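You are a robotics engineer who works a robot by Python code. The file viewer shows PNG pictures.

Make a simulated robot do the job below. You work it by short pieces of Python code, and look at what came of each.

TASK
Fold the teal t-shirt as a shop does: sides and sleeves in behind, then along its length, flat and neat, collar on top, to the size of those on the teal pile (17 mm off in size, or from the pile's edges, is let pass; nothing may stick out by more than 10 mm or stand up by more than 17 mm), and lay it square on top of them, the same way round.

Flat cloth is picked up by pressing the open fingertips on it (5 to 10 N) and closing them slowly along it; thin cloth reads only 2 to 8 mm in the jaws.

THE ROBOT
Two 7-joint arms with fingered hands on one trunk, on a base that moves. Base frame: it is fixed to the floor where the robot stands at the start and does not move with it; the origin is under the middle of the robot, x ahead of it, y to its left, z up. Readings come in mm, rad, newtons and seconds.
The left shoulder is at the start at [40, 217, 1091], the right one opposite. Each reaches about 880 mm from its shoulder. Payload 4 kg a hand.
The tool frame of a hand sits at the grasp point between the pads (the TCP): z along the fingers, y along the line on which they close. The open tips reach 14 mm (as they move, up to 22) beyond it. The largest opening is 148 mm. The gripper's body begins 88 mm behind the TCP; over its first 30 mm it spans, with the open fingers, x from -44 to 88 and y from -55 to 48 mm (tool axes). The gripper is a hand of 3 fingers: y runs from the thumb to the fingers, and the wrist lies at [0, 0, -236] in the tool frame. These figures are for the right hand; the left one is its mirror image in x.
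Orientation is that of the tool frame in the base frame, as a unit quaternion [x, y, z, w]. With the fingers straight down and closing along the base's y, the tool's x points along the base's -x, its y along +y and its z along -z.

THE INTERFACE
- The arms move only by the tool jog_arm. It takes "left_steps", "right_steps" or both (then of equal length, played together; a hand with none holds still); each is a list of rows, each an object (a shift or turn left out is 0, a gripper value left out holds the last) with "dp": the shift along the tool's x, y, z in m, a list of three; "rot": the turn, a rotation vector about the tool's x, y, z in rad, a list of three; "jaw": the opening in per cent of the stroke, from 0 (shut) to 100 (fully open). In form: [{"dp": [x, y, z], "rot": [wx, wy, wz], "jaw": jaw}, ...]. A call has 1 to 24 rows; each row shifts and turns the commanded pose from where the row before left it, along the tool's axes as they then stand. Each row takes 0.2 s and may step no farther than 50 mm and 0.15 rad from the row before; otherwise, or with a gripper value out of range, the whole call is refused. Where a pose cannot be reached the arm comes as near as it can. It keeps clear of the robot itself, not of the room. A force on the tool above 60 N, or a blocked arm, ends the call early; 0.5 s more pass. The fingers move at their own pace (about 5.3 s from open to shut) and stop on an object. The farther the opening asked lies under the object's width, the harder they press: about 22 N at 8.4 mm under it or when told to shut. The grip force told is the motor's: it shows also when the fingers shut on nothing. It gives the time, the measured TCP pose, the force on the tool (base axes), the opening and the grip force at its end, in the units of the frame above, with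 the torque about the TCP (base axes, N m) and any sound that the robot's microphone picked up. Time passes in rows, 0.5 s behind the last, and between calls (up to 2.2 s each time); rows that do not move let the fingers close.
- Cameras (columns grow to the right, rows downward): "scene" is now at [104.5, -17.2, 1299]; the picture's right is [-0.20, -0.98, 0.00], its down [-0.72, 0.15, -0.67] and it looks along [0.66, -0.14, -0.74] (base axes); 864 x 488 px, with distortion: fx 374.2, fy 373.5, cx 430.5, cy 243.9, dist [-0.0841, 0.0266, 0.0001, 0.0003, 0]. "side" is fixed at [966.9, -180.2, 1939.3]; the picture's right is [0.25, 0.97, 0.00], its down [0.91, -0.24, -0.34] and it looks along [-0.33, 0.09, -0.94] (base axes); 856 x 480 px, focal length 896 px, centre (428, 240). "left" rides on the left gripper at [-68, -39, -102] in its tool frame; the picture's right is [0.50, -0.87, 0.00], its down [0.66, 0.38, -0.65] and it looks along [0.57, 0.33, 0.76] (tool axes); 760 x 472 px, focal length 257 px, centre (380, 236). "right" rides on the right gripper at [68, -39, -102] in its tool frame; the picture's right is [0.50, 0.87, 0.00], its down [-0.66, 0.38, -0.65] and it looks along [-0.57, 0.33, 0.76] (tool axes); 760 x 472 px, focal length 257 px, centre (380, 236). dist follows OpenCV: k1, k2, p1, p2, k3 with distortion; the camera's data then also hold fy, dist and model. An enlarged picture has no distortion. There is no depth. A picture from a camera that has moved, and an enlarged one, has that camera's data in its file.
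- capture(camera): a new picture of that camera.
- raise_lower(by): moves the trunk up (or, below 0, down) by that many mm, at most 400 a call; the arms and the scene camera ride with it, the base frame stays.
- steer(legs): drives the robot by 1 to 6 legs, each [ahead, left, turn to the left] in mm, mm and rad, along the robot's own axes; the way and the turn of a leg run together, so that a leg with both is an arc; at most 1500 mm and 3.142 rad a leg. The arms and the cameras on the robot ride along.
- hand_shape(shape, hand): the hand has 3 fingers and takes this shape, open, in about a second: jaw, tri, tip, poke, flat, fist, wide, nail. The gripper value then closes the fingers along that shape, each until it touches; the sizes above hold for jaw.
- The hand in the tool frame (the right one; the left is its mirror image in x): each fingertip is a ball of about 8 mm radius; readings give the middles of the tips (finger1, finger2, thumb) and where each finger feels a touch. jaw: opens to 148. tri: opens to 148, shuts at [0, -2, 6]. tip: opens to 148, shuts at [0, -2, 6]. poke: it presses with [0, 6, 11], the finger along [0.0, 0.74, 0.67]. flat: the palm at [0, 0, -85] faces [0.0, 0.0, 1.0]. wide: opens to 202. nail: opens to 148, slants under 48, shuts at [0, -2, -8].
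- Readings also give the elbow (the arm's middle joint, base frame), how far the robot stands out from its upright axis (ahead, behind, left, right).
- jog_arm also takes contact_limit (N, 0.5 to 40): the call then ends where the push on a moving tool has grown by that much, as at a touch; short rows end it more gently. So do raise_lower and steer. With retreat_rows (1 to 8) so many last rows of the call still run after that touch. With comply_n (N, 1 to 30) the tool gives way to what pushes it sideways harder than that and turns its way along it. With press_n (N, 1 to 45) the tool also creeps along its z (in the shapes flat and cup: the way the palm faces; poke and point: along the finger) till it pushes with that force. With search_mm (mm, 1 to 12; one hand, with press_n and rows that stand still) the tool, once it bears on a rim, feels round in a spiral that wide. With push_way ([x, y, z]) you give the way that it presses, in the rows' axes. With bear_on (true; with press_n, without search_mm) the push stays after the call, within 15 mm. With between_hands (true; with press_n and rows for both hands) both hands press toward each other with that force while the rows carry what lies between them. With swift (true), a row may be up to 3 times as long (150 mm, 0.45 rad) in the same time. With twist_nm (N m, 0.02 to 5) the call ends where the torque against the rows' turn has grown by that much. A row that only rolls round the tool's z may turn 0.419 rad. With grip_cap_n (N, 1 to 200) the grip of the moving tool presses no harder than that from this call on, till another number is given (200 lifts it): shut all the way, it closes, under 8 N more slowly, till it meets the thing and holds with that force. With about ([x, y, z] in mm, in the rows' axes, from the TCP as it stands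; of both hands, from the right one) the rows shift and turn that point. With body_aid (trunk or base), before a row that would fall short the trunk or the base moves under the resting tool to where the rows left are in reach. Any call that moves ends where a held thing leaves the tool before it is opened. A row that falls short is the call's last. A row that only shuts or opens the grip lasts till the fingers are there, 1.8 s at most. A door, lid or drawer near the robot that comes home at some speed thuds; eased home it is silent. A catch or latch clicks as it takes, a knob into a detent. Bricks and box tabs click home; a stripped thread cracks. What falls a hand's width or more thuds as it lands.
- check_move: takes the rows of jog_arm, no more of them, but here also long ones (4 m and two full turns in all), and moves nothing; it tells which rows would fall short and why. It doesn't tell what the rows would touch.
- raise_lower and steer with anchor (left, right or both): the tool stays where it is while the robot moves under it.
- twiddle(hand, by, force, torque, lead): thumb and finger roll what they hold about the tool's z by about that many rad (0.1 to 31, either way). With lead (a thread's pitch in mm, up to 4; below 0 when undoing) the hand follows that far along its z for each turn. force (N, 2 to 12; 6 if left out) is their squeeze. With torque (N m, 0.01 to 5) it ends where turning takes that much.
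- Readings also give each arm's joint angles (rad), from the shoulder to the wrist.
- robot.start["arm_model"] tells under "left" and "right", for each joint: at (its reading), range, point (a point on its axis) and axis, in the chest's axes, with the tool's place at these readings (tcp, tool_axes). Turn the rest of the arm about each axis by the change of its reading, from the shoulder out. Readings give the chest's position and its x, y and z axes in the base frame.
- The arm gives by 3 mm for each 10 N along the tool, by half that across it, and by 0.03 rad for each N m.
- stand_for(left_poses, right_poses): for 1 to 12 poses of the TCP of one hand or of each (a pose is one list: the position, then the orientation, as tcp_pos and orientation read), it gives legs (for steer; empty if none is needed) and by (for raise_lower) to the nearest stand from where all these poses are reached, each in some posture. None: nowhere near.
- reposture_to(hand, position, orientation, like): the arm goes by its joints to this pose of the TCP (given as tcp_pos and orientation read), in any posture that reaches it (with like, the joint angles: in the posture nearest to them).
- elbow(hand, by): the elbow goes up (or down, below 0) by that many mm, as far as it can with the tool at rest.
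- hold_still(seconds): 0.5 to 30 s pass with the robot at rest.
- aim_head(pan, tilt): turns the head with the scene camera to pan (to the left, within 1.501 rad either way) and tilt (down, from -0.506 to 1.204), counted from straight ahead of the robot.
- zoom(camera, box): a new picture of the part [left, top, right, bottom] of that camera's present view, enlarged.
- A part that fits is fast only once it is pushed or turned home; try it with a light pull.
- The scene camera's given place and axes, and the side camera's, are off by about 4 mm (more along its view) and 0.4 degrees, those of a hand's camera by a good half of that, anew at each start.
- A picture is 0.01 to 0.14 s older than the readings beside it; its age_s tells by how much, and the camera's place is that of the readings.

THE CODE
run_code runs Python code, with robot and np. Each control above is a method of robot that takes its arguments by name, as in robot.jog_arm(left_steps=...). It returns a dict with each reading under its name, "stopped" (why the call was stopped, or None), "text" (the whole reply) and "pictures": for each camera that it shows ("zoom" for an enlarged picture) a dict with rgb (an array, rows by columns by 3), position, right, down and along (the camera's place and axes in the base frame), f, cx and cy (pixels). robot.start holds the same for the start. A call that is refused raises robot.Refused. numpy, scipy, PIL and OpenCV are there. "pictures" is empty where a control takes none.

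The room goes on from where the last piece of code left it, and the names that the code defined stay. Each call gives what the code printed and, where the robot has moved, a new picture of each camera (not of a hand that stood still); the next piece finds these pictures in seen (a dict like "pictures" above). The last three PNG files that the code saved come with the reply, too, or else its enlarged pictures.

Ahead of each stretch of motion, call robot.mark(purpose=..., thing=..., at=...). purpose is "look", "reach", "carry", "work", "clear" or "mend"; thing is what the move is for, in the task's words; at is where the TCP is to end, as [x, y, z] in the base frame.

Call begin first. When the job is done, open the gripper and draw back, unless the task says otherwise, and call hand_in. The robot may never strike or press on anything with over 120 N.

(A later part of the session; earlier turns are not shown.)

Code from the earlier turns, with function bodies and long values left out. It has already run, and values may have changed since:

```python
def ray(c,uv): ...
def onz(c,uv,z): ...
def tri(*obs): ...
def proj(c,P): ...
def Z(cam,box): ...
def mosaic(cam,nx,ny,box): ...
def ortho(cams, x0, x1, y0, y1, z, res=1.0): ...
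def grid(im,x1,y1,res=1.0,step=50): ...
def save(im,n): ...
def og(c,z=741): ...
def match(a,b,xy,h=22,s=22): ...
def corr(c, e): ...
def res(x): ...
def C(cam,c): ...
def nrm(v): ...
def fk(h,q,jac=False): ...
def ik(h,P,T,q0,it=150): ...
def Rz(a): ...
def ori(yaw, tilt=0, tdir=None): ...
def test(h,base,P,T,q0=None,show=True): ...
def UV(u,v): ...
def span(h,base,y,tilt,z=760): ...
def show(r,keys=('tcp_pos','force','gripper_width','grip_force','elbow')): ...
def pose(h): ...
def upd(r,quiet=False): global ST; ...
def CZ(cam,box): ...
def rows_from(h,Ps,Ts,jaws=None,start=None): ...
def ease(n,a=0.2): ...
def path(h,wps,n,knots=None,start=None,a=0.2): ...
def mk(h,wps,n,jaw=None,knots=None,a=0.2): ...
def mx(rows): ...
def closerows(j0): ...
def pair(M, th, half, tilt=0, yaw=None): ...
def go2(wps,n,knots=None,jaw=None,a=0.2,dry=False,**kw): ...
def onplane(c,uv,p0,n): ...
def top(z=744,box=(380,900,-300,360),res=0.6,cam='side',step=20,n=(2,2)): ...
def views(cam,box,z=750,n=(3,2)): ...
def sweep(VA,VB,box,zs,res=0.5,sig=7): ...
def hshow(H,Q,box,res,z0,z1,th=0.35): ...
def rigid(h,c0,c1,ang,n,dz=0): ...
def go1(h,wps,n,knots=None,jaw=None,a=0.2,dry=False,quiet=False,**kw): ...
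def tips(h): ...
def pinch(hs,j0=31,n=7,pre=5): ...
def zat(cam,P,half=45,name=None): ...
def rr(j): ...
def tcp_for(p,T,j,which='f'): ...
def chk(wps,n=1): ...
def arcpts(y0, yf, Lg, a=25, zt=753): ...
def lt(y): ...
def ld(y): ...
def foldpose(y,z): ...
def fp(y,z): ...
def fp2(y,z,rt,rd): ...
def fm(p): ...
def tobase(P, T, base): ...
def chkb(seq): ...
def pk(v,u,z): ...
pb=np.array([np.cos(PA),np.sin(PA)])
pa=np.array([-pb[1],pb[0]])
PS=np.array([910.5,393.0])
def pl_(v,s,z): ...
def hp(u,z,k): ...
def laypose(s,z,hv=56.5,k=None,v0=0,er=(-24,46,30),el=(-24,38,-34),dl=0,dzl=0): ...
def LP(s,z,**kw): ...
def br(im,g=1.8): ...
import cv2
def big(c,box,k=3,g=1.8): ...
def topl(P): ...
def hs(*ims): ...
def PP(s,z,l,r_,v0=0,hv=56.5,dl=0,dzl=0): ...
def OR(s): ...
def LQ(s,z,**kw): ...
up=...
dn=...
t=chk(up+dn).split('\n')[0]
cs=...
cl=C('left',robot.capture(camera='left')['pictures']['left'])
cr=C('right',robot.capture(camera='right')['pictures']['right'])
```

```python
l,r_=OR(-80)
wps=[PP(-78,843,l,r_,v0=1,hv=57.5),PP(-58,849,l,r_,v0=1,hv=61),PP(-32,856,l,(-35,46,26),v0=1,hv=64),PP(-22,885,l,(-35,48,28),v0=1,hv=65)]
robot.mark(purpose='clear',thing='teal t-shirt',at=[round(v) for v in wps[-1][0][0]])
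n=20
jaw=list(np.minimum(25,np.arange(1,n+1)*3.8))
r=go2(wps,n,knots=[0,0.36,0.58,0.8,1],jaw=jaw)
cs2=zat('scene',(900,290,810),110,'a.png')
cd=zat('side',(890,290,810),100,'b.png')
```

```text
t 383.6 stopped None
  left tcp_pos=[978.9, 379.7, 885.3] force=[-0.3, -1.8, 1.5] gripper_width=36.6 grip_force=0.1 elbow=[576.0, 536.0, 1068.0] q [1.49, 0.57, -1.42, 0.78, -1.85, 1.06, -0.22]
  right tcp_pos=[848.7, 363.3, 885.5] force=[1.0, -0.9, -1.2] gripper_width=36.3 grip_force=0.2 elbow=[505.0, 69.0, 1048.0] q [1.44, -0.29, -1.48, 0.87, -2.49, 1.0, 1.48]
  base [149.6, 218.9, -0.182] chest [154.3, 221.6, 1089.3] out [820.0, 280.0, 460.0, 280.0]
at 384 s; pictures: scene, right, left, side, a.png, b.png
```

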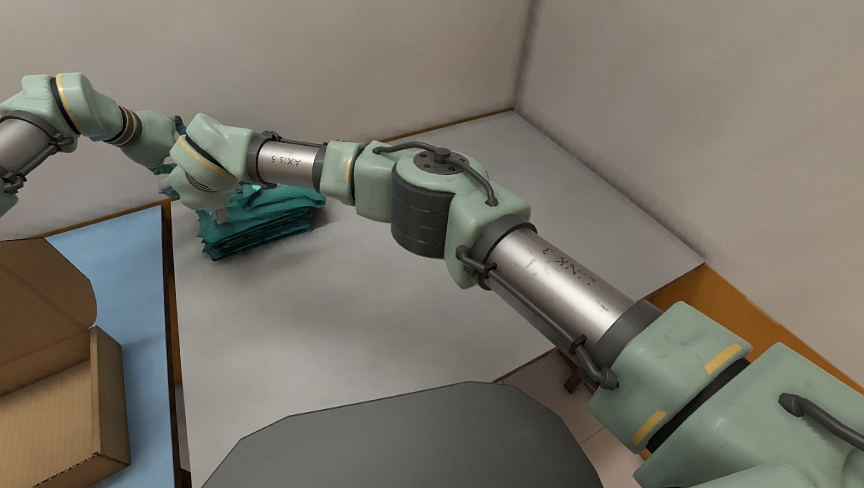

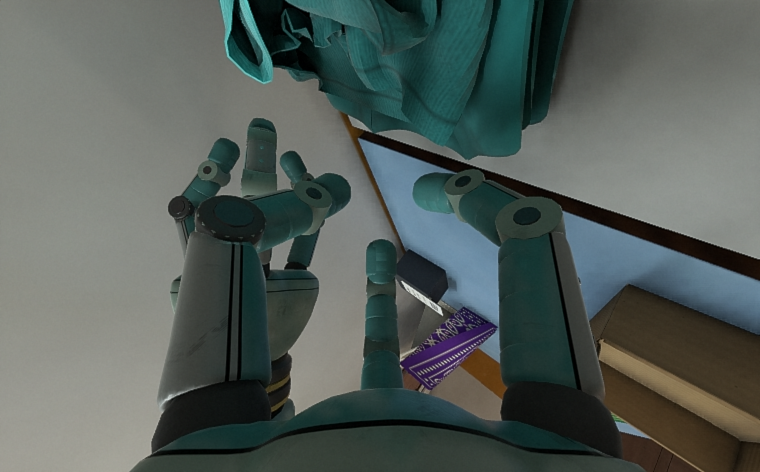

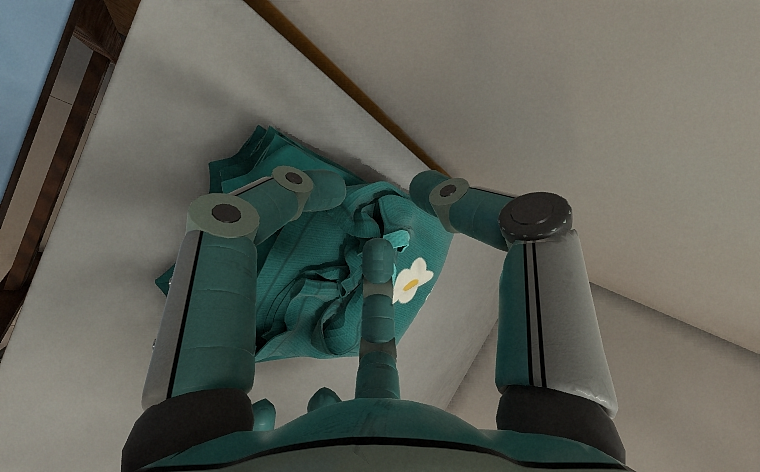

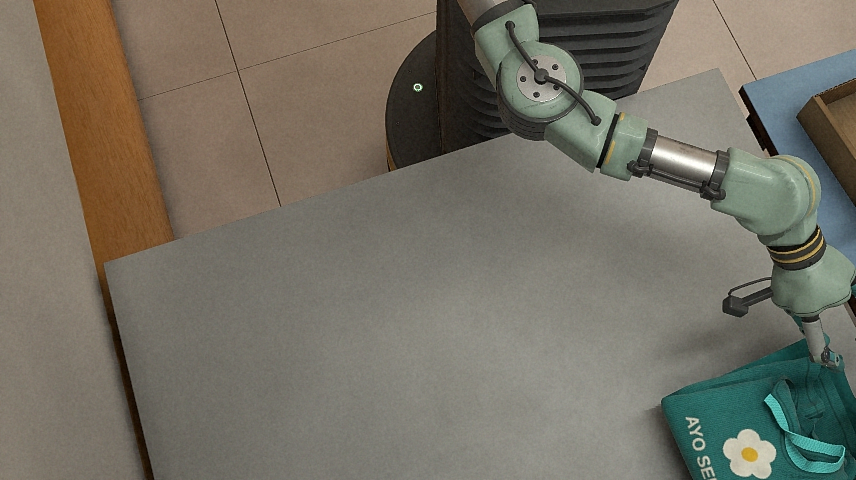

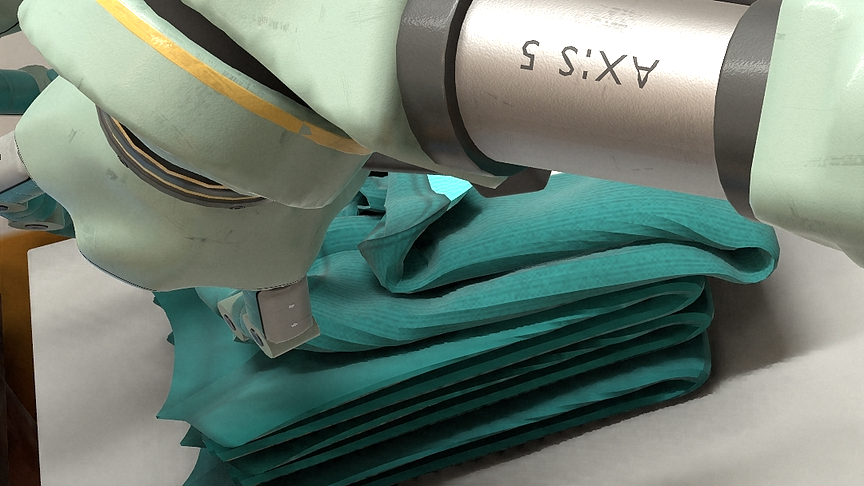

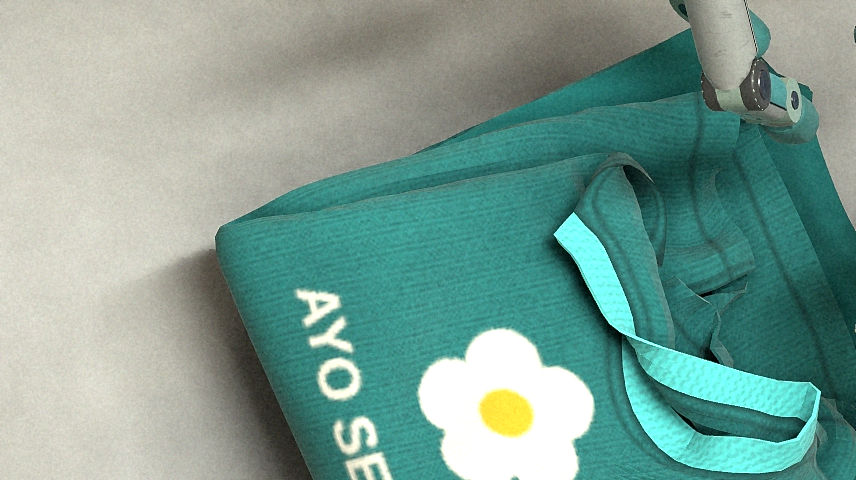

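```python
cl=C('left',robot.capture(camera='left')['pictures']['left']);cr=C('right',robot.capture(camera='right')['pictures']['right'])
zl=CZ('left',[220,150,480,380]);zr=CZ('right',[200,0,520,198])
save(br(zl['rgb'],2.0),'a.png');save(br(zr['rgb'],2.0),'b.png')
cd2=zat('side',(920,320,830),70,'c.png')
print(topl(cl['position']),topl(cr['position']))
```

```text
[ 75.1  67.6 975. ] [-138.2 -122.1  920.6]
at 384 s; pictures: a.png, b.png, c.png
```

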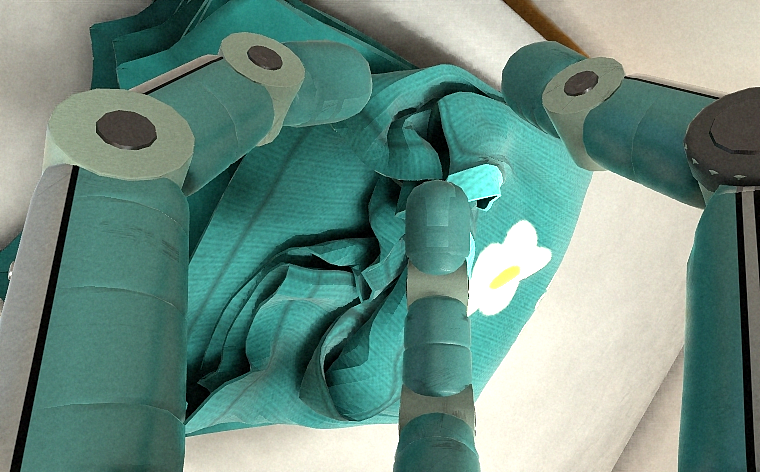

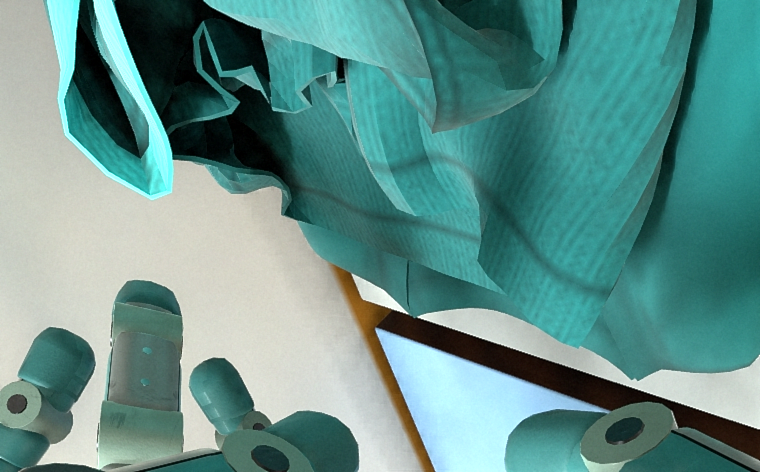

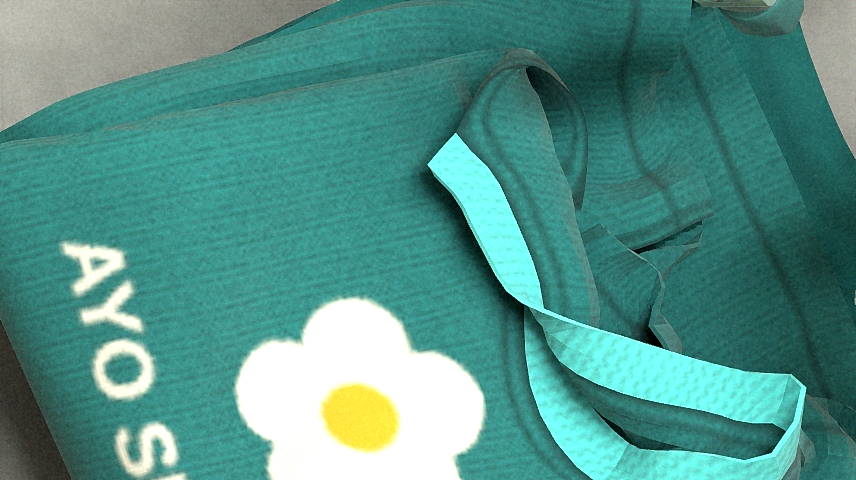

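```python
for nm,obs in [('far tip',((cd2,(800,382)),(zr,(160,196)))),('far tip b',((cd2,(795,376)),(zr,(172,192)))),('far tip L',((cd2,(800,382)),(zl,(497,168)))),
  ('near sh',((cd2,(527,68)),(zr,(435,130)))),('near sh S',((cs2,(359,245)),(zr,(435,130)))),('near sh L',((zl,(322,375)),(zr,(435,130)))),
  ('near tip',((cd2,(456,134)),(cs2,(450,200)))),('near tip2',((cd2,(429,165)),(cs2,(472,185)))),
  ('hem near',((zr,(580,346)),(cd,(738,100)))),('hem near L',((zr,(580,346)),(zl,(186,436)))),('flap hem',((zr,(484,232)),(cd2,(707,195)))),('flower',((cd2,(360,416)),(zl,(505,277)))),('fold corner',((cs2,(775,262)),(cd,(217,232))))]:
    p,e=tri(*obs);print(nm,e,topl(p))
for uv in [(283,214),(503,293),(580,346)]: print([topl(onz(zr,uv,z)) for z in (803,810)])
for uv in [(245,155),(190,255),(372,75),(440,65),(500,95)]: print(uv,[topl(onz(zl,uv,z)) for z in (803,815,830)])
```

```text
far tip [0.4, 0.4] [ 47.3 -62.1 851.9]
far tip b [0.2, 0.2] [ 45.7 -61.4 849. ]
far tip L [9.7, 9.7] [ 56.2 -69.6 865.3]
near sh [2.9, 2.9] [-50.6 -78.5 838.7]
near sh S [2.0, 2.0] [-46.4 -73.3 838.3]
near sh L [0.5, 0.5] [-40.8 -71.1 831.1]
near tip [0.1, 0.1] [ -41.5 -110.8  845.2]
near tip2 [0.3, 0.3] [ -36.8 -121.1  845.6]
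hem near [2.0, 2.0] [-58.4 -17.2 819.4]
hem near L [1.3, 1.3] [-65.7 -26.1 828.9]
flap hem [5.9, 5.9] [ -4.3 -23.8 787.7]
flower [1.0, 1.0] [  12.9 -162.8  828.6]
fold corner [0.1, 0.1] [ -87.1 -223.5  798.8]
[array([ 80.1, -22.1, 803. ]), array([ 67.1, -28. , 810. ])]
[array([-20.7,  -9.9, 803. ]), array([-27.7, -16.6, 810. ])]
[array([-46. ,   2.5, 803. ]), array([-51.5,  -4.9, 810. ])]
(245, 155) [array([ 31.5, -19. , 803. ]), array([ 34.5, -13. , 815. ]), array([ 38.3,  -5.4, 830. ])]
(190, 255) [array([ -8.9, -15. , 803. ]), array([ -3. ,  -9.2, 815. ]), array([  4.3,  -2. , 830. ])]
(372, 75) [array([ 75.7, -53.8, 803. ]), array([ 75.7, -45.3, 815. ]), array([ 75.6, -34.7, 830. ])]
(440, 65) [array([ 92. , -83.3, 803. ]), array([ 90.8, -72.7, 815. ]), array([ 89.4, -59.6, 830. ])]
(500, 95) [array([  93.8, -126.2,  803. ]), array([  92.5, -112.6,  815. ]), array([ 90.9, -95.7, 830. ])]
at 384 s; pictures: none, as the robot has not moved
```

```python
def portho(cams,z,box=(-110,110,-250,50),res=0.4):
    v0,v1,s0,s1=box
    vs=np.arange(v1,v0,-res);ss=np.arange(s1,s0,-res)
    V,S=np.meshgrid(vs,ss,indexing='ij')
    XY=PS+V.ravel()[:,None]*pb+S.ravel()[:,None]*pa
    P=np.c_[XY,np.full(V.size,z)]
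    out=np.zeros(V.shape+(3,),np.uint8)
    if isinstance(cams,dict): cams=[cams]
    for c in cams:
        uv=proj(c,P).reshape(V.shape+(2,)).astype(np.float32)
        h,w=c['rgb'].shape[:2]
        front=((P-np.array(c['position']))@np.array(c['along'])>0).reshape(V.shape)
        m=(uv[...,0]>=0)&(uv[...,0]<=w-1)&(uv[...,1]>=0)&(uv[...,1]<=h-1)&front
        im=cv2.remap(np.ascontiguousarray(c['rgb']),uv[...,0],uv[...,1],cv2.INTER_LINEAR)
        out[m]=im[m]
    return out
PILE=np.array([(-87,-191),(-40,-200),(0,-202),(40,-200),(88,-190),(90,-100),(89,0),(55,9),(44,21),(20,10),(0,7),(-25,9),(-51,20),(-62,9),(-88,1),(-88,-100)],float)
def pview(cam,z,box=(-110,110,-250,50),res=0.4,g=1.5,n=(2,2),out=True,V=None):
    if V is None: V=pviews(cam,z,box,n)
    im=grid(br(portho(V,z,box,res),g),box[1],box[3],res,20)
    if out:
        pts=np.c_[(box[3]-PILE[:,1])/res,(box[1]-PILE[:,0])/res].round().astype(np.int32)
        cv2.polylines(im,[pts],True,(255,60,60),1)
    return im
def pviews(cam,z,box=(-110,110,-250,50),n=(2,2)):
    c0=C(cam,robot.capture(camera=cam)['pictures'][cam])
    uv=proj(c0,[pl_(v,s,zz) for v in box[:2] for s in box[2:] for zz in (z-15,z+25)]);h,w=c0['rgb'].shape[:2]
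    b=[max(0,uv[:,0].min()),max(0,uv[:,1].min()),min(w,uv[:,0].max()),min(h,uv[:,1].max())]
    return [c0]+[C(cam,c) for c in mosaic(cam,n[0],n[1],b)]
save(pview('side',812),'a.png')
save(pview('left',812,g=2),'b.png')
save(pview('right',812,g=2,box=(-110,110,-120,50)),'c.png')
```

```text
at 384 s; pictures: a.png, b.png, c.png
```

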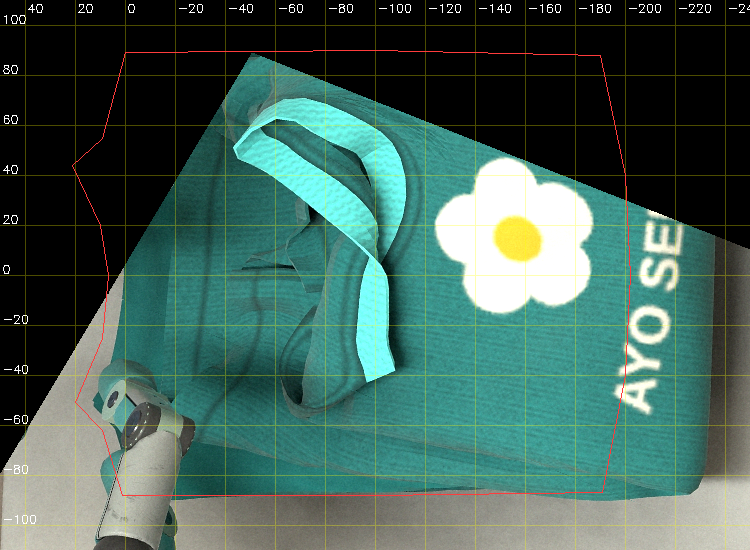

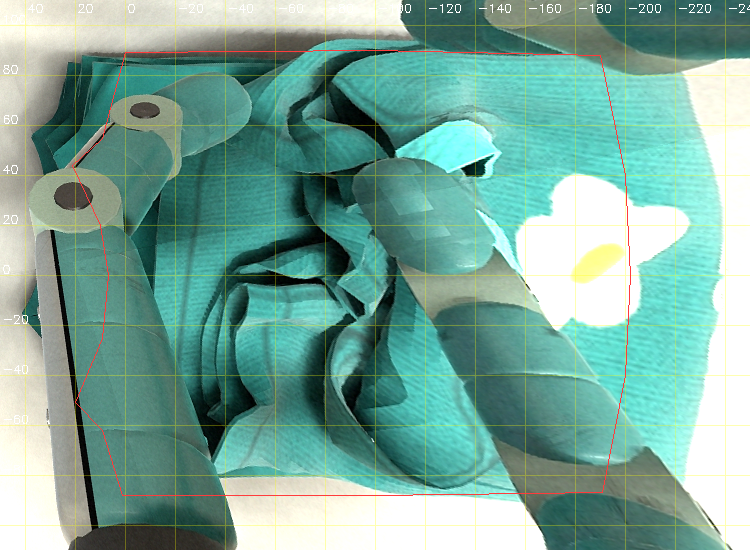

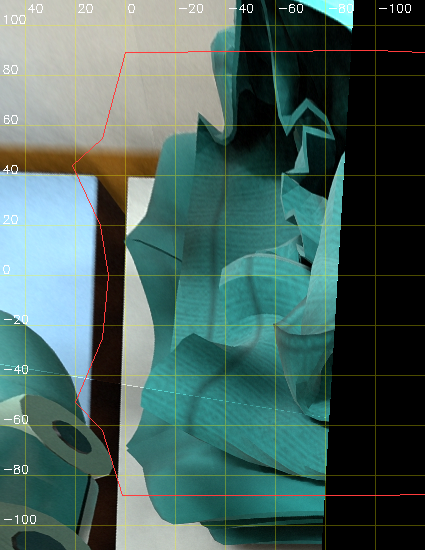

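```python
def fing(P,T,j):
    r_=rr(j);o=[]
    for a in (30,150,270):
        d=np.array([np.cos(np.radians(a)),np.sin(np.radians(a)),0])
        o.append((topl(P+T@(d*r_+[0,0,5])),topl(P+T@(d*(r_+45)+[0,0,-30]))))
    return o
def pf(P,T,j):
    for nm,(t,k) in zip(['f1','f2','th'],fing(P,T,j)): print('   ',nm,'tip',t,'knuckle',k)
Lv=(pl_(80,2,890),ori(-16,40,-32))
for tl,td in [(42,25),(46,25),(50,25),(54,25),(46,35),(50,35)]:
    T=ori(td,tl,td)
    w=[(Lv,(tcp_for(pl_(-22,-38,850),T,10),T)),(Lv,(tcp_for(pl_(-22,-38,819),T,10),T)),(Lv,(tcp_for(pl_(-80,-32,819),T,10),T))]
    print(tl,td,chk(w).split('\n')[0][:200])
T=ori(25,48,25);pf(tcp_for(pl_(-22,-38,819),T,10),T,10)
```

```text
42 25 right hand would fall short: row 1, 2, 3 (row 1: joint 2 at its end (1 is at the shoulder); short by 31.0 mm and 0.593 rad; another posture of the arm reaches the last pose; with body_aid the robot lo
46 25 right hand would fall short: row 1, 2 (row 1: joint 2 at its end (1 is at the shoulder); short by 24.0 mm and 0.471 rad; another posture of the arm reaches the last pose; with body_aid the robot looks
50 25 right hand would fall short: row 1, 2 (row 1: joint 2 at its end (1 is at the shoulder); short by 13.0 mm and 0.262 rad; another posture of the arm reaches the last pose; with body_aid the robot looks
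54 25 right hand would fall short: row 2 (row 2: joint 2 at its end (1 is at the shoulder); short by 11.0 mm and 0.0 rad; another posture of the arm reaches the last pose; with body_aid the robot looks for 
46 35 right hand would fall short: row 1, 2 (row 1: joint 2 at its end (1 is at the shoulder); short by 19.0 mm and 0.401 rad; another posture of the arm reaches the last pose; with body_aid the robot looks
50 35 right hand would fall short: row 1, 2 (row 1: joint 2 at its end (1 is at the shoulder); short by 8.0 mm and 0.14 rad; another posture of the arm reaches the last pose; with body_aid the robot looks f
    f1 tip [-18.7 -50.6 819.7] knuckle [ -45.7 -100.3  826.4]
    f2 tip [-26.7 -25.9 819.7] knuckle [-77.8  -1.5 826.4]
    th tip [ -8.4 -33.6 836.4] knuckle [ -4.5 -32.3 893.3]
at 384 s; pictures: scene, side
```

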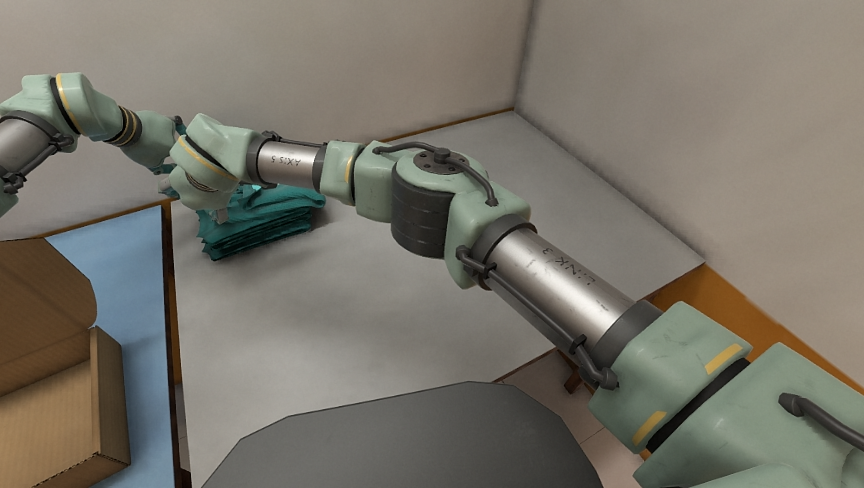

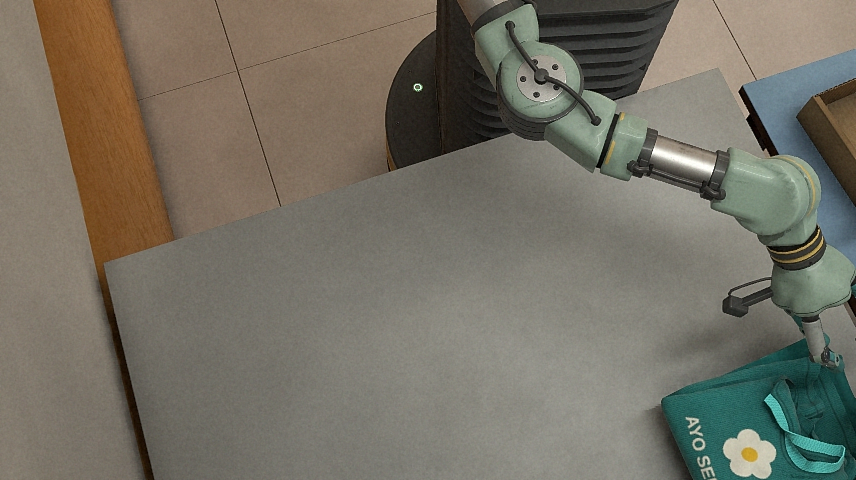

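```python
Tr=ori(-20,25,20)
robot.mark(purpose='clear',thing='teal t-shirt',at=[730,90,915])
r=go1('right',[(np.array([790,290,905.]),ori(-30,40,28)),(np.array([730,90,915.]),Tr)],13)
cs2=zat('scene',(915,290,810),110,'a.png')
cs3=zat('scene',(925,340,825),55,'b.png')
```

```text
t 387.5 stopped None
  left tcp_pos=[978.6, 379.2, 885.3] force=[-0.6, -2.0, 1.3] gripper_width=36.6 grip_force=0.1 elbow=[576.0, 536.0, 1068.0] q [1.49, 0.57, -1.42, 0.78, -1.85, 1.06, -0.22]
  right tcp_pos=[731.1, 90.2, 915.3] force=[1.2, -0.7, -1.6] gripper_width=36.3 grip_force=0.1 elbow=[469.0, -171.0, 1134.0] q [1.7, 0.38, -1.63, 1.63, -2.18, 1.45, 1.04]
  base [149.6, 218.8, -0.182] chest [154.0, 220.5, 1089.3] out [820.0, 280.0, 460.0, 390.0]
at 387 s; pictures: scene, right, side, a.png, b.png
```

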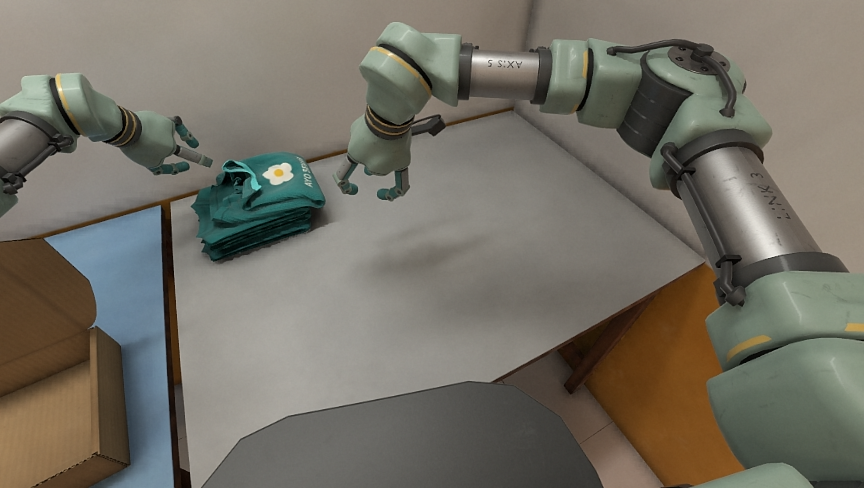

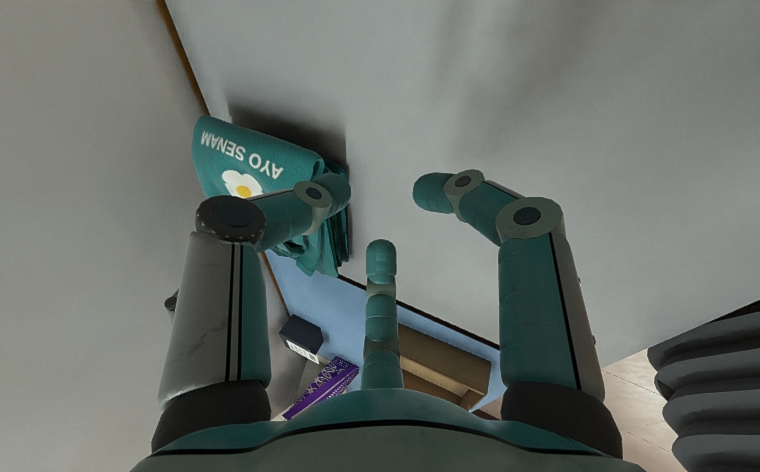

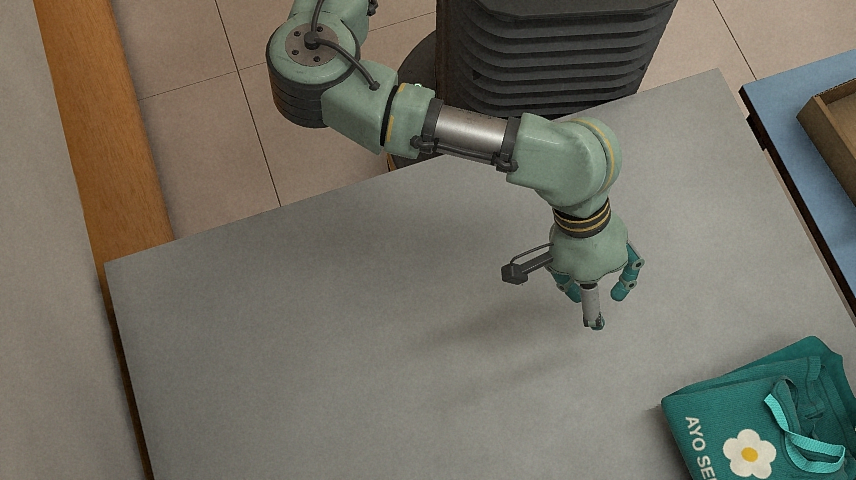

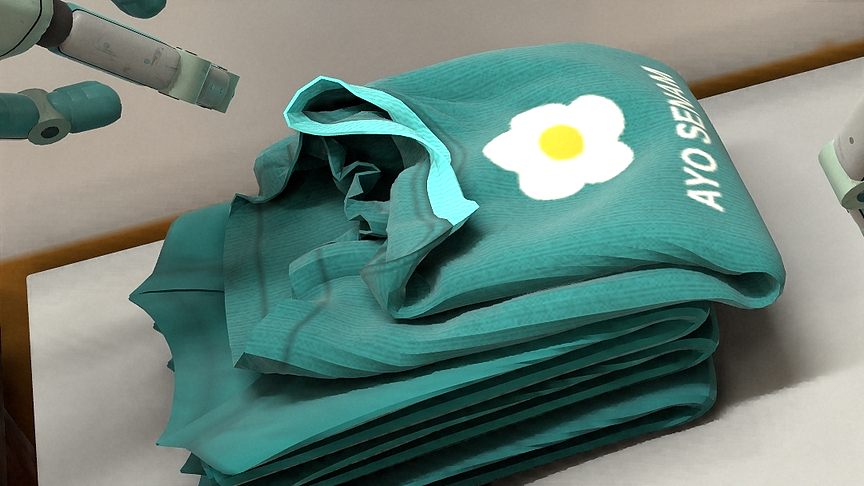

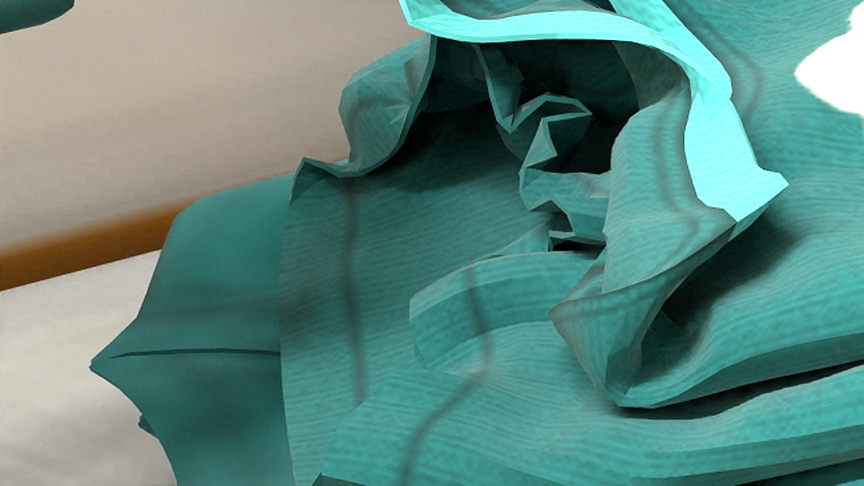

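```python
cd3=zat('side',(915,345,820),55,'a.png')
zl2=CZ('left',[310,165,450,290]);save(br(zl2['rgb'],2.2),'b.png')
for nm,obs in [('far hem corner',((cs3,(303,160)),(zr,(283,214)))),('far arch a',((cs3,(343,100)),(zr,(245,193)))),('far arch b',((cs3,(432,38)),(zr,(175,158)))),('far arch c',((cs3,(360,172)),(zr,(290,190)))),
   ('near hem corner',((cs2,(236,365)),(zr,(580,346)))),('near sh',((cs3,(550,313)),(zr,(435,130)))),('flap end',((cs3,(410,300)),(zr,(405,212)))),('cuff',((cs3,(520,175)),(zr,(278,110)))),('cuff2',((cs3,(548,95)),(zr,(203,22)))),('tip far',((cs2,(286,116)),(zr,(160,196))))]:
    p,e=tri(*obs);print(nm,e,topl(p))
def epi(cA,uv,cB,zs=(800,815,830,845,860)):
    return [(z,np.round(proj(cB,[onz(cA,uv,z)])[0]).tolist(),topl(onz(cA,uv,z))[:2].tolist()) for z in zs]
for uv in [(303,160),(343,100),(432,38),(360,172),(505,125)]:
    print(uv,epi(cs3,uv,zl2))
```

```text
far hem corner [2.5, 2.5] [ 63.  -31.2 815. ]
far arch a [3.6, 3.6] [ 67.5 -42.8 822.6]
far arch b [2.3, 2.3] [ 54.8 -65.7 841.2]
far arch c [2.9, 2.9] [ 48.4 -41.9 817.2]
near hem corner [1.3, 1.3] [-61.6 -19.  824.7]
near sh [1.9, 1.9] [-45.  -72.6 836.9]
flap end [2.8, 2.8] [-14.2 -47.  826.4]
cuff [2.3, 2.3] [  7.6 -73.9 833.6]
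cuff2 [3.7, 3.7] [ 82.5 -79.9 800.1]
tip far [3.1, 3.1] [ 48.9 -63.6 853.8]
(303, 160) [(800, [175.0, -44.0], [90.5, -28.6]), (815, [175.0, 92.0], [67.3, -31.5]), (830, [176.0, 236.0], [44.2, -34.4]), (845, [177.0, 390.0], [21.1, -37.3]), (860, [177.0, 554.0], [-2.0, -40.2])]
(343, 100) [(800, [259.0, -107.0], [109.4, -39.8]), (815, [260.0, 25.0], [85.7, -42.4]), (830, [260.0, 165.0], [62.1, -45.0]), (845, [261.0, 314.0], [38.4, -47.5]), (860, [262.0, 473.0], [14.7, -50.1])]
(432, 38) [(800, [365.0, -122.0], [124.4, -61.6]), (815, [365.0, 1.0], [100.3, -63.5]), (830, [366.0, 131.0], [76.1, -65.5]), (845, [366.0, 270.0], [52.0, -67.4]), (860, [367.0, 419.0], [27.9, -69.3])]
(360, 172) [(800, [195.0, 30.0], [79.7, -39.2]), (815, [196.0, 159.0], [56.9, -41.8]), (830, [197.0, 297.0], [34.2, -44.3]), (845, [197.0, 444.0], [11.4, -46.9]), (860, [198.0, 601.0], [-11.4, -49.5])]
(505, 125) [(800, [311.0, 77.0], [81.8, -70.7]), (815, [311.0, 194.0], [59.0, -72.3]), (830, [312.0, 317.0], [36.2, -74.0]), (845, [312.0, 449.0], [13.3, -75.6]), (860, [313.0, 590.0], [-9.5, -77.3])]
at 387 s; pictures: a.png, b.png
```

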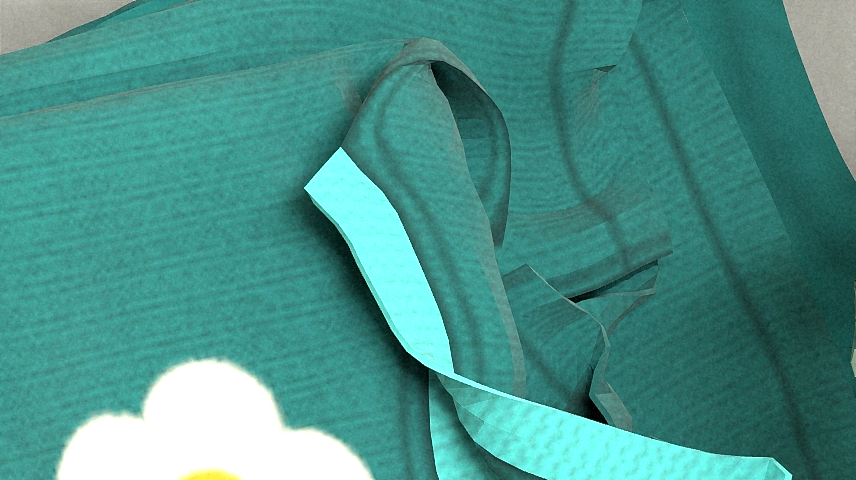

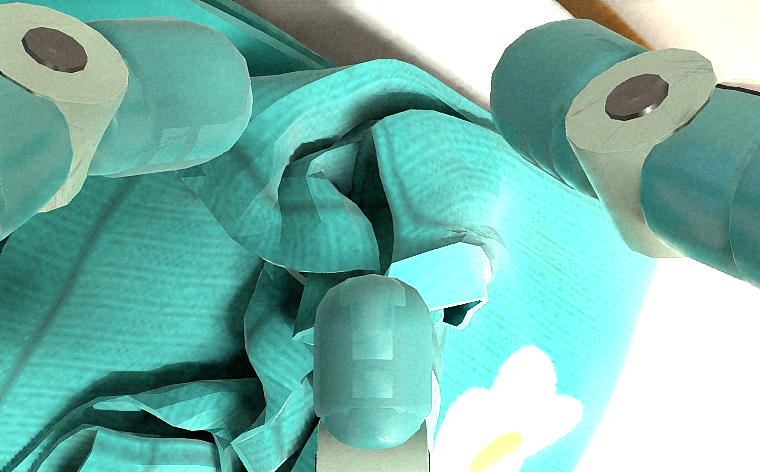

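```python
def psweep(VA,VB,box,zs,res=0.5,sig=6):
    sc_=[]
    def f(V,z):
        g=portho(V,z,box,res)[...,1].astype(np.float32);g=np.log(g+5)
        g=cv2.GaussianBlur(g,(0,0),0.9)-cv2.GaussianBlur(g,(0,0),3.5)
        return g/np.sqrt(cv2.GaussianBlur(g*g,(0,0),4)+1e-5)
    for z in zs:
        a=f(VA,z);b=f(VB,z)
        sc_.append(cv2.GaussianBlur(a*b,(0,0),sig)/np.sqrt(cv2.GaussianBlur(a*a,(0,0),sig)*cv2.GaussianBlur(b*b,(0,0),sig)+1e-6))
    sc_=np.array(sc_);return np.array(zs)[sc_.argmax(0)],sc_.max(0)
def phs(H,Q,box,res,z0=795,z1=850,th=0.4):
    im=cv2.applyColorMap(np.clip((H-z0)/(z1-z0)*255,0,255).astype(np.uint8),cv2.COLORMAP_TURBO)[...,::-1].copy();im[Q<th]=40
    im=grid(im,box[1],box[3],res,20)
    for r in range(12,H.shape[0],25):
        for c in range(12,H.shape[1],25):
            if Q[r,c]>th: cv2.putText(im,str(int(H[r,c]-797)),(c-8,r+4),0,0.4,(0,0,0),1)
    return im
box=(-110,110,-250,50)
VA=pviews('side',815,box,(2,3));VB=pviews('scene',815,box,(2,2))
H,Q=psweep(VA,VB,box,np.arange(792,856,1.0),res=0.4,sig=8)
save(phs(H,Q,box,0.4),'a.png')
save(hs(pview('side',805,box=(-110,110,-110,40),V=VA),pview('scene',805,box=(-110,110,-110,40),V=VB)),'b.png')
```

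```text
at 387 s; pictures: a.png, b.png
```

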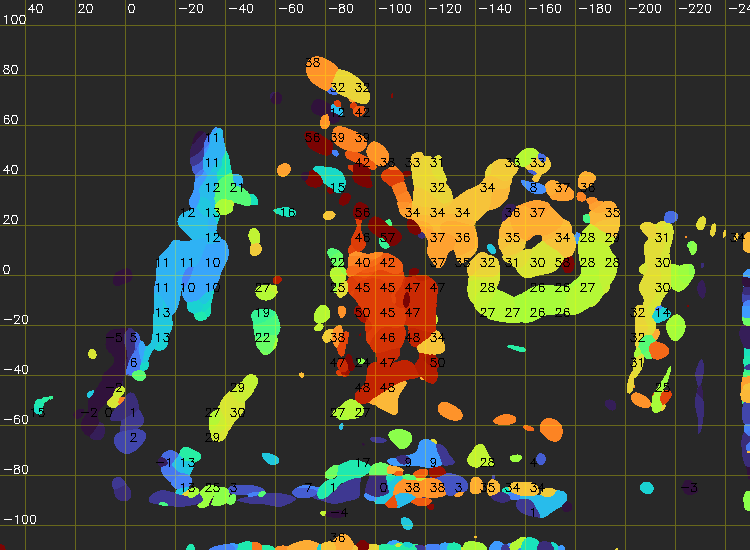

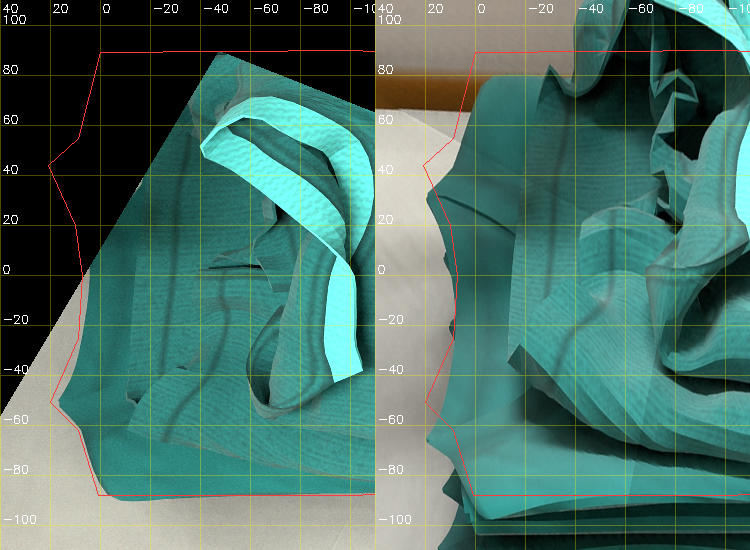

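```python
def tipo(j,a):  # tip offset in the tool frame for a finger at tool angle a
    return np.array([rr(j)*np.cos(np.radians(a)),rr(j)*np.sin(np.radians(a)),6.])
def byTip(v,s,z,T,j,a): return (pl_(v,s,z)-T@tipo(j,a),T)
Ts=ori(0,38,-38);J=75
for a in (30,150,270): print(a,np.round(Ts@tipo(J,a)))
A=min((30,150,270),key=lambda a:(Ts@tipo(J,a))[2]);print(A)
near=[byTip(-18,-34,852,Ts,J,A),byTip(-25,-42,823,Ts,J,A),byTip(-55,-37,822,Ts,J,A),byTip(-84,-32,822,Ts,J,A),byTip(-90,-28,846,Ts,J,A)]
Tf=ori(5,45,-25)
far=[byTip(22,-35,848,Tf,J,A),byTip(36,-57,821,Tf,J,A),byTip(68,-52,821,Tf,J,A),byTip(94,-36,821,Tf,J,A),byTip(100,-25,848,Tf,J,A)]
R0=pose('right')
print(chk([(w,R0) for w in near+far]).split('\n')[0])
for w in (near[1],near[3],far[1],far[3]):
    print(np.round(w[0]),[topl(w[0]+w[1]@tipo(J,a)) for a in (30,150,270)])
```

```text
30 [-30. -56.   1.]
150 [-19.  45. -41.]
270 [58.  4. 26.]
150
left hand would fall short: row 9, 10 (row 9: the arm is stretched; short by 3.0 mm and 0.0 rad; no clear posture reaches the last pose from here; it does with the base 100.0 mm ahead and 0.0 to the left; it does with the tool turned by [-0.017, -0.489, 0.192] rad about the base axes; with body_aid the robot looks for a place from which the rows are in reach)
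[910. 303. 864.] [array([ -48.6, -141.4,  864.9]), array([-25., -42., 823.]), array([ 46.8, -92.1, 890.3])]
[850. 306. 863.] [array([-107.6, -131.4,  863.9]), array([-84., -32., 822.]), array([-12.2, -82.1, 889.3])]
[971. 297. 864.] [array([  18.4, -158.8,  860. ]), array([ 36., -57., 821.]), array([102.2, -98.4, 899.1])]
[1026.  325.  864.] [array([  76.4, -137.8,  860. ]), array([ 94., -36., 821.]), array([160.2, -77.4, 899.1])]
at 387 s; pictures: scene, side
```

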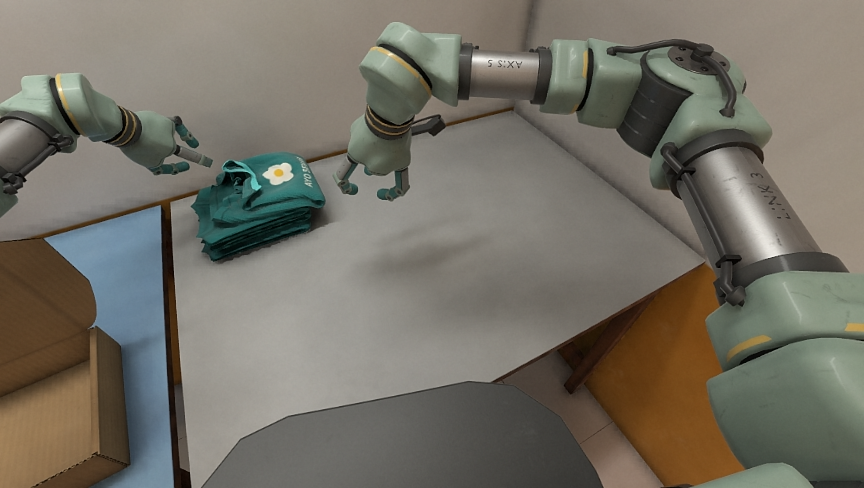

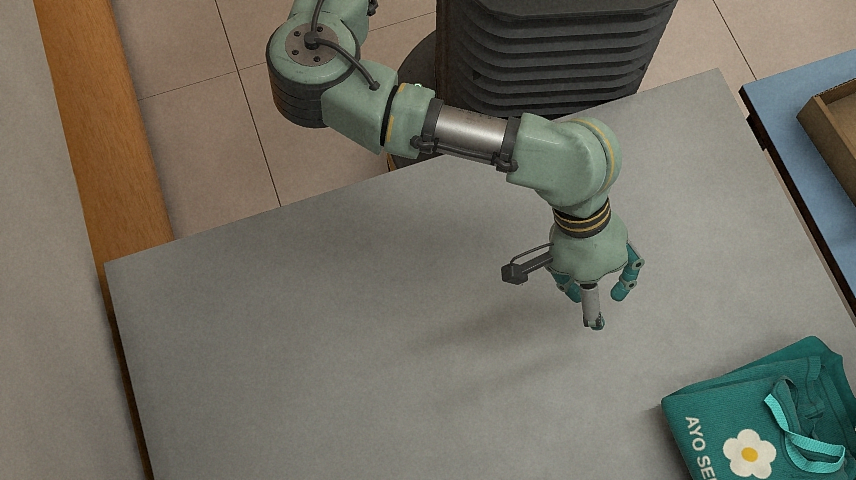

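```python
J=68
near=[byTip(-8,-30,858,Ts,J,A),byTip(-24,-42,823,Ts,J,A),byTip(-55,-37,822,Ts,J,A),byTip(-84,-32,822,Ts,J,A),byTip(-88,-24,852,Ts,J,A)]
robot.mark(purpose='work',thing='teal t-shirt',at=[round(v) for v in near[3][0]])
r=go1('left',near,24,knots=[0,0.38,0.55,0.70,0.86,1],jaw=J,a=0.12)
cs2=zat('scene',(900,330,815),75,'a.png')
cd3=zat('side',(890,335,815),70,'b.png')
print([topl(p) for p in tips('left')])
```

```text
t 393.2 stopped None
  left tcp_pos=[842.4, 317.4, 890.0] force=[-0.2, -2.2, 1.3] gripper_width=101.1 grip_force=0.1 elbow=[539.0, 618.0, 1072.0] q [1.49, 0.82, -1.48, 1.6, -2.16, 1.13, 0.72]
  right tcp_pos=[731.1, 90.4, 915.3] force=[1.0, -0.4, -1.7] gripper_width=36.3 grip_force=0.1 elbow=[469.0, -170.0, 1134.0] q [1.7, 0.38, -1.63, 1.63, -2.18, 1.45, 1.04]
  base [149.6, 218.8, -0.182] chest [153.6, 220.6, 1089.8] out [730.0, 280.0, 530.0, 390.0]
[array([-89.5, -24.2, 851.2]), array([-110.9, -115.4,  890.9]), array([-23.9, -69.2, 912.6])]
at 393 s; pictures: scene, left, side, a.png, b.png
```

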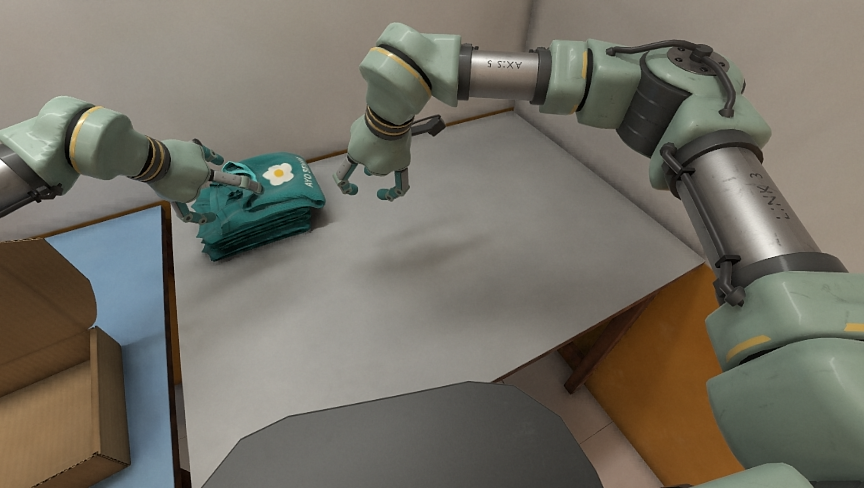

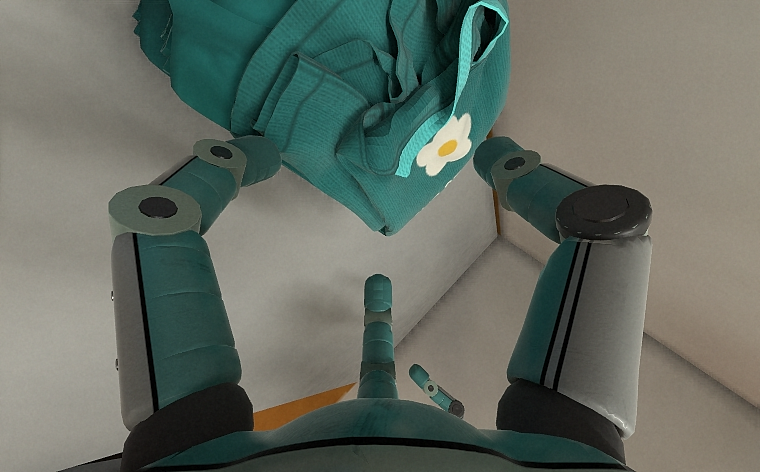

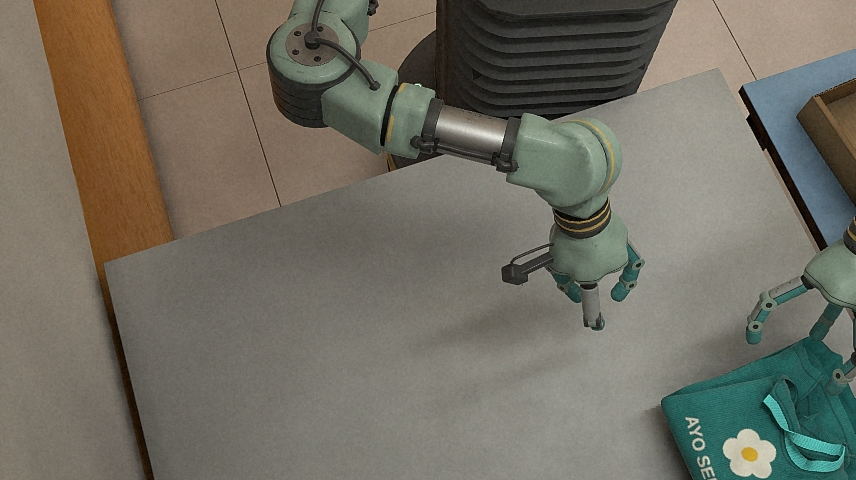

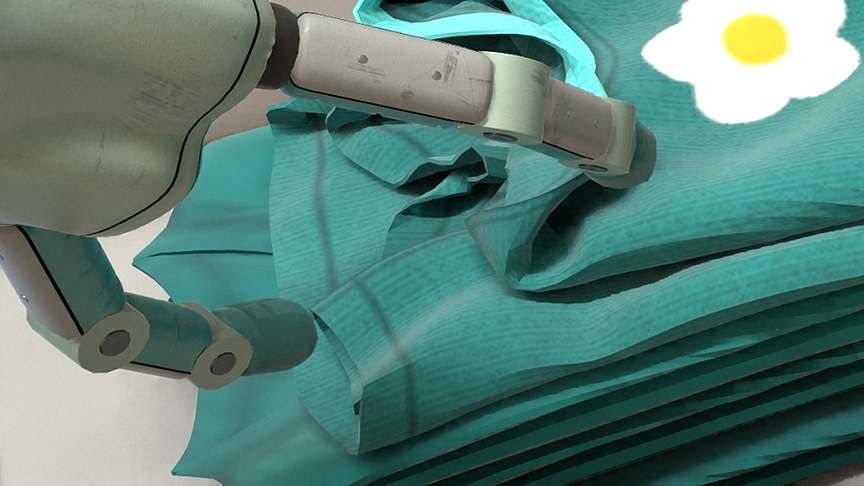

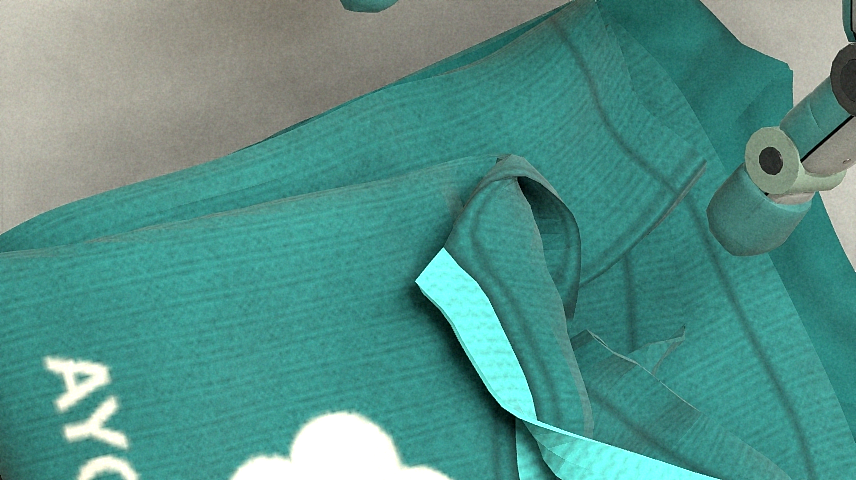

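```python
zl=CZ('left',[220,0,520,186]);save(br(zl['rgb'],2.0),'a.png')
cs3=zat('scene',(945,345,825),45,'b.png')
save(pview('side',815,box=(-110,110,-130,40),res=0.3),'c.png')
```

```text
at 393 s; pictures: a.png, b.png, c.png
```

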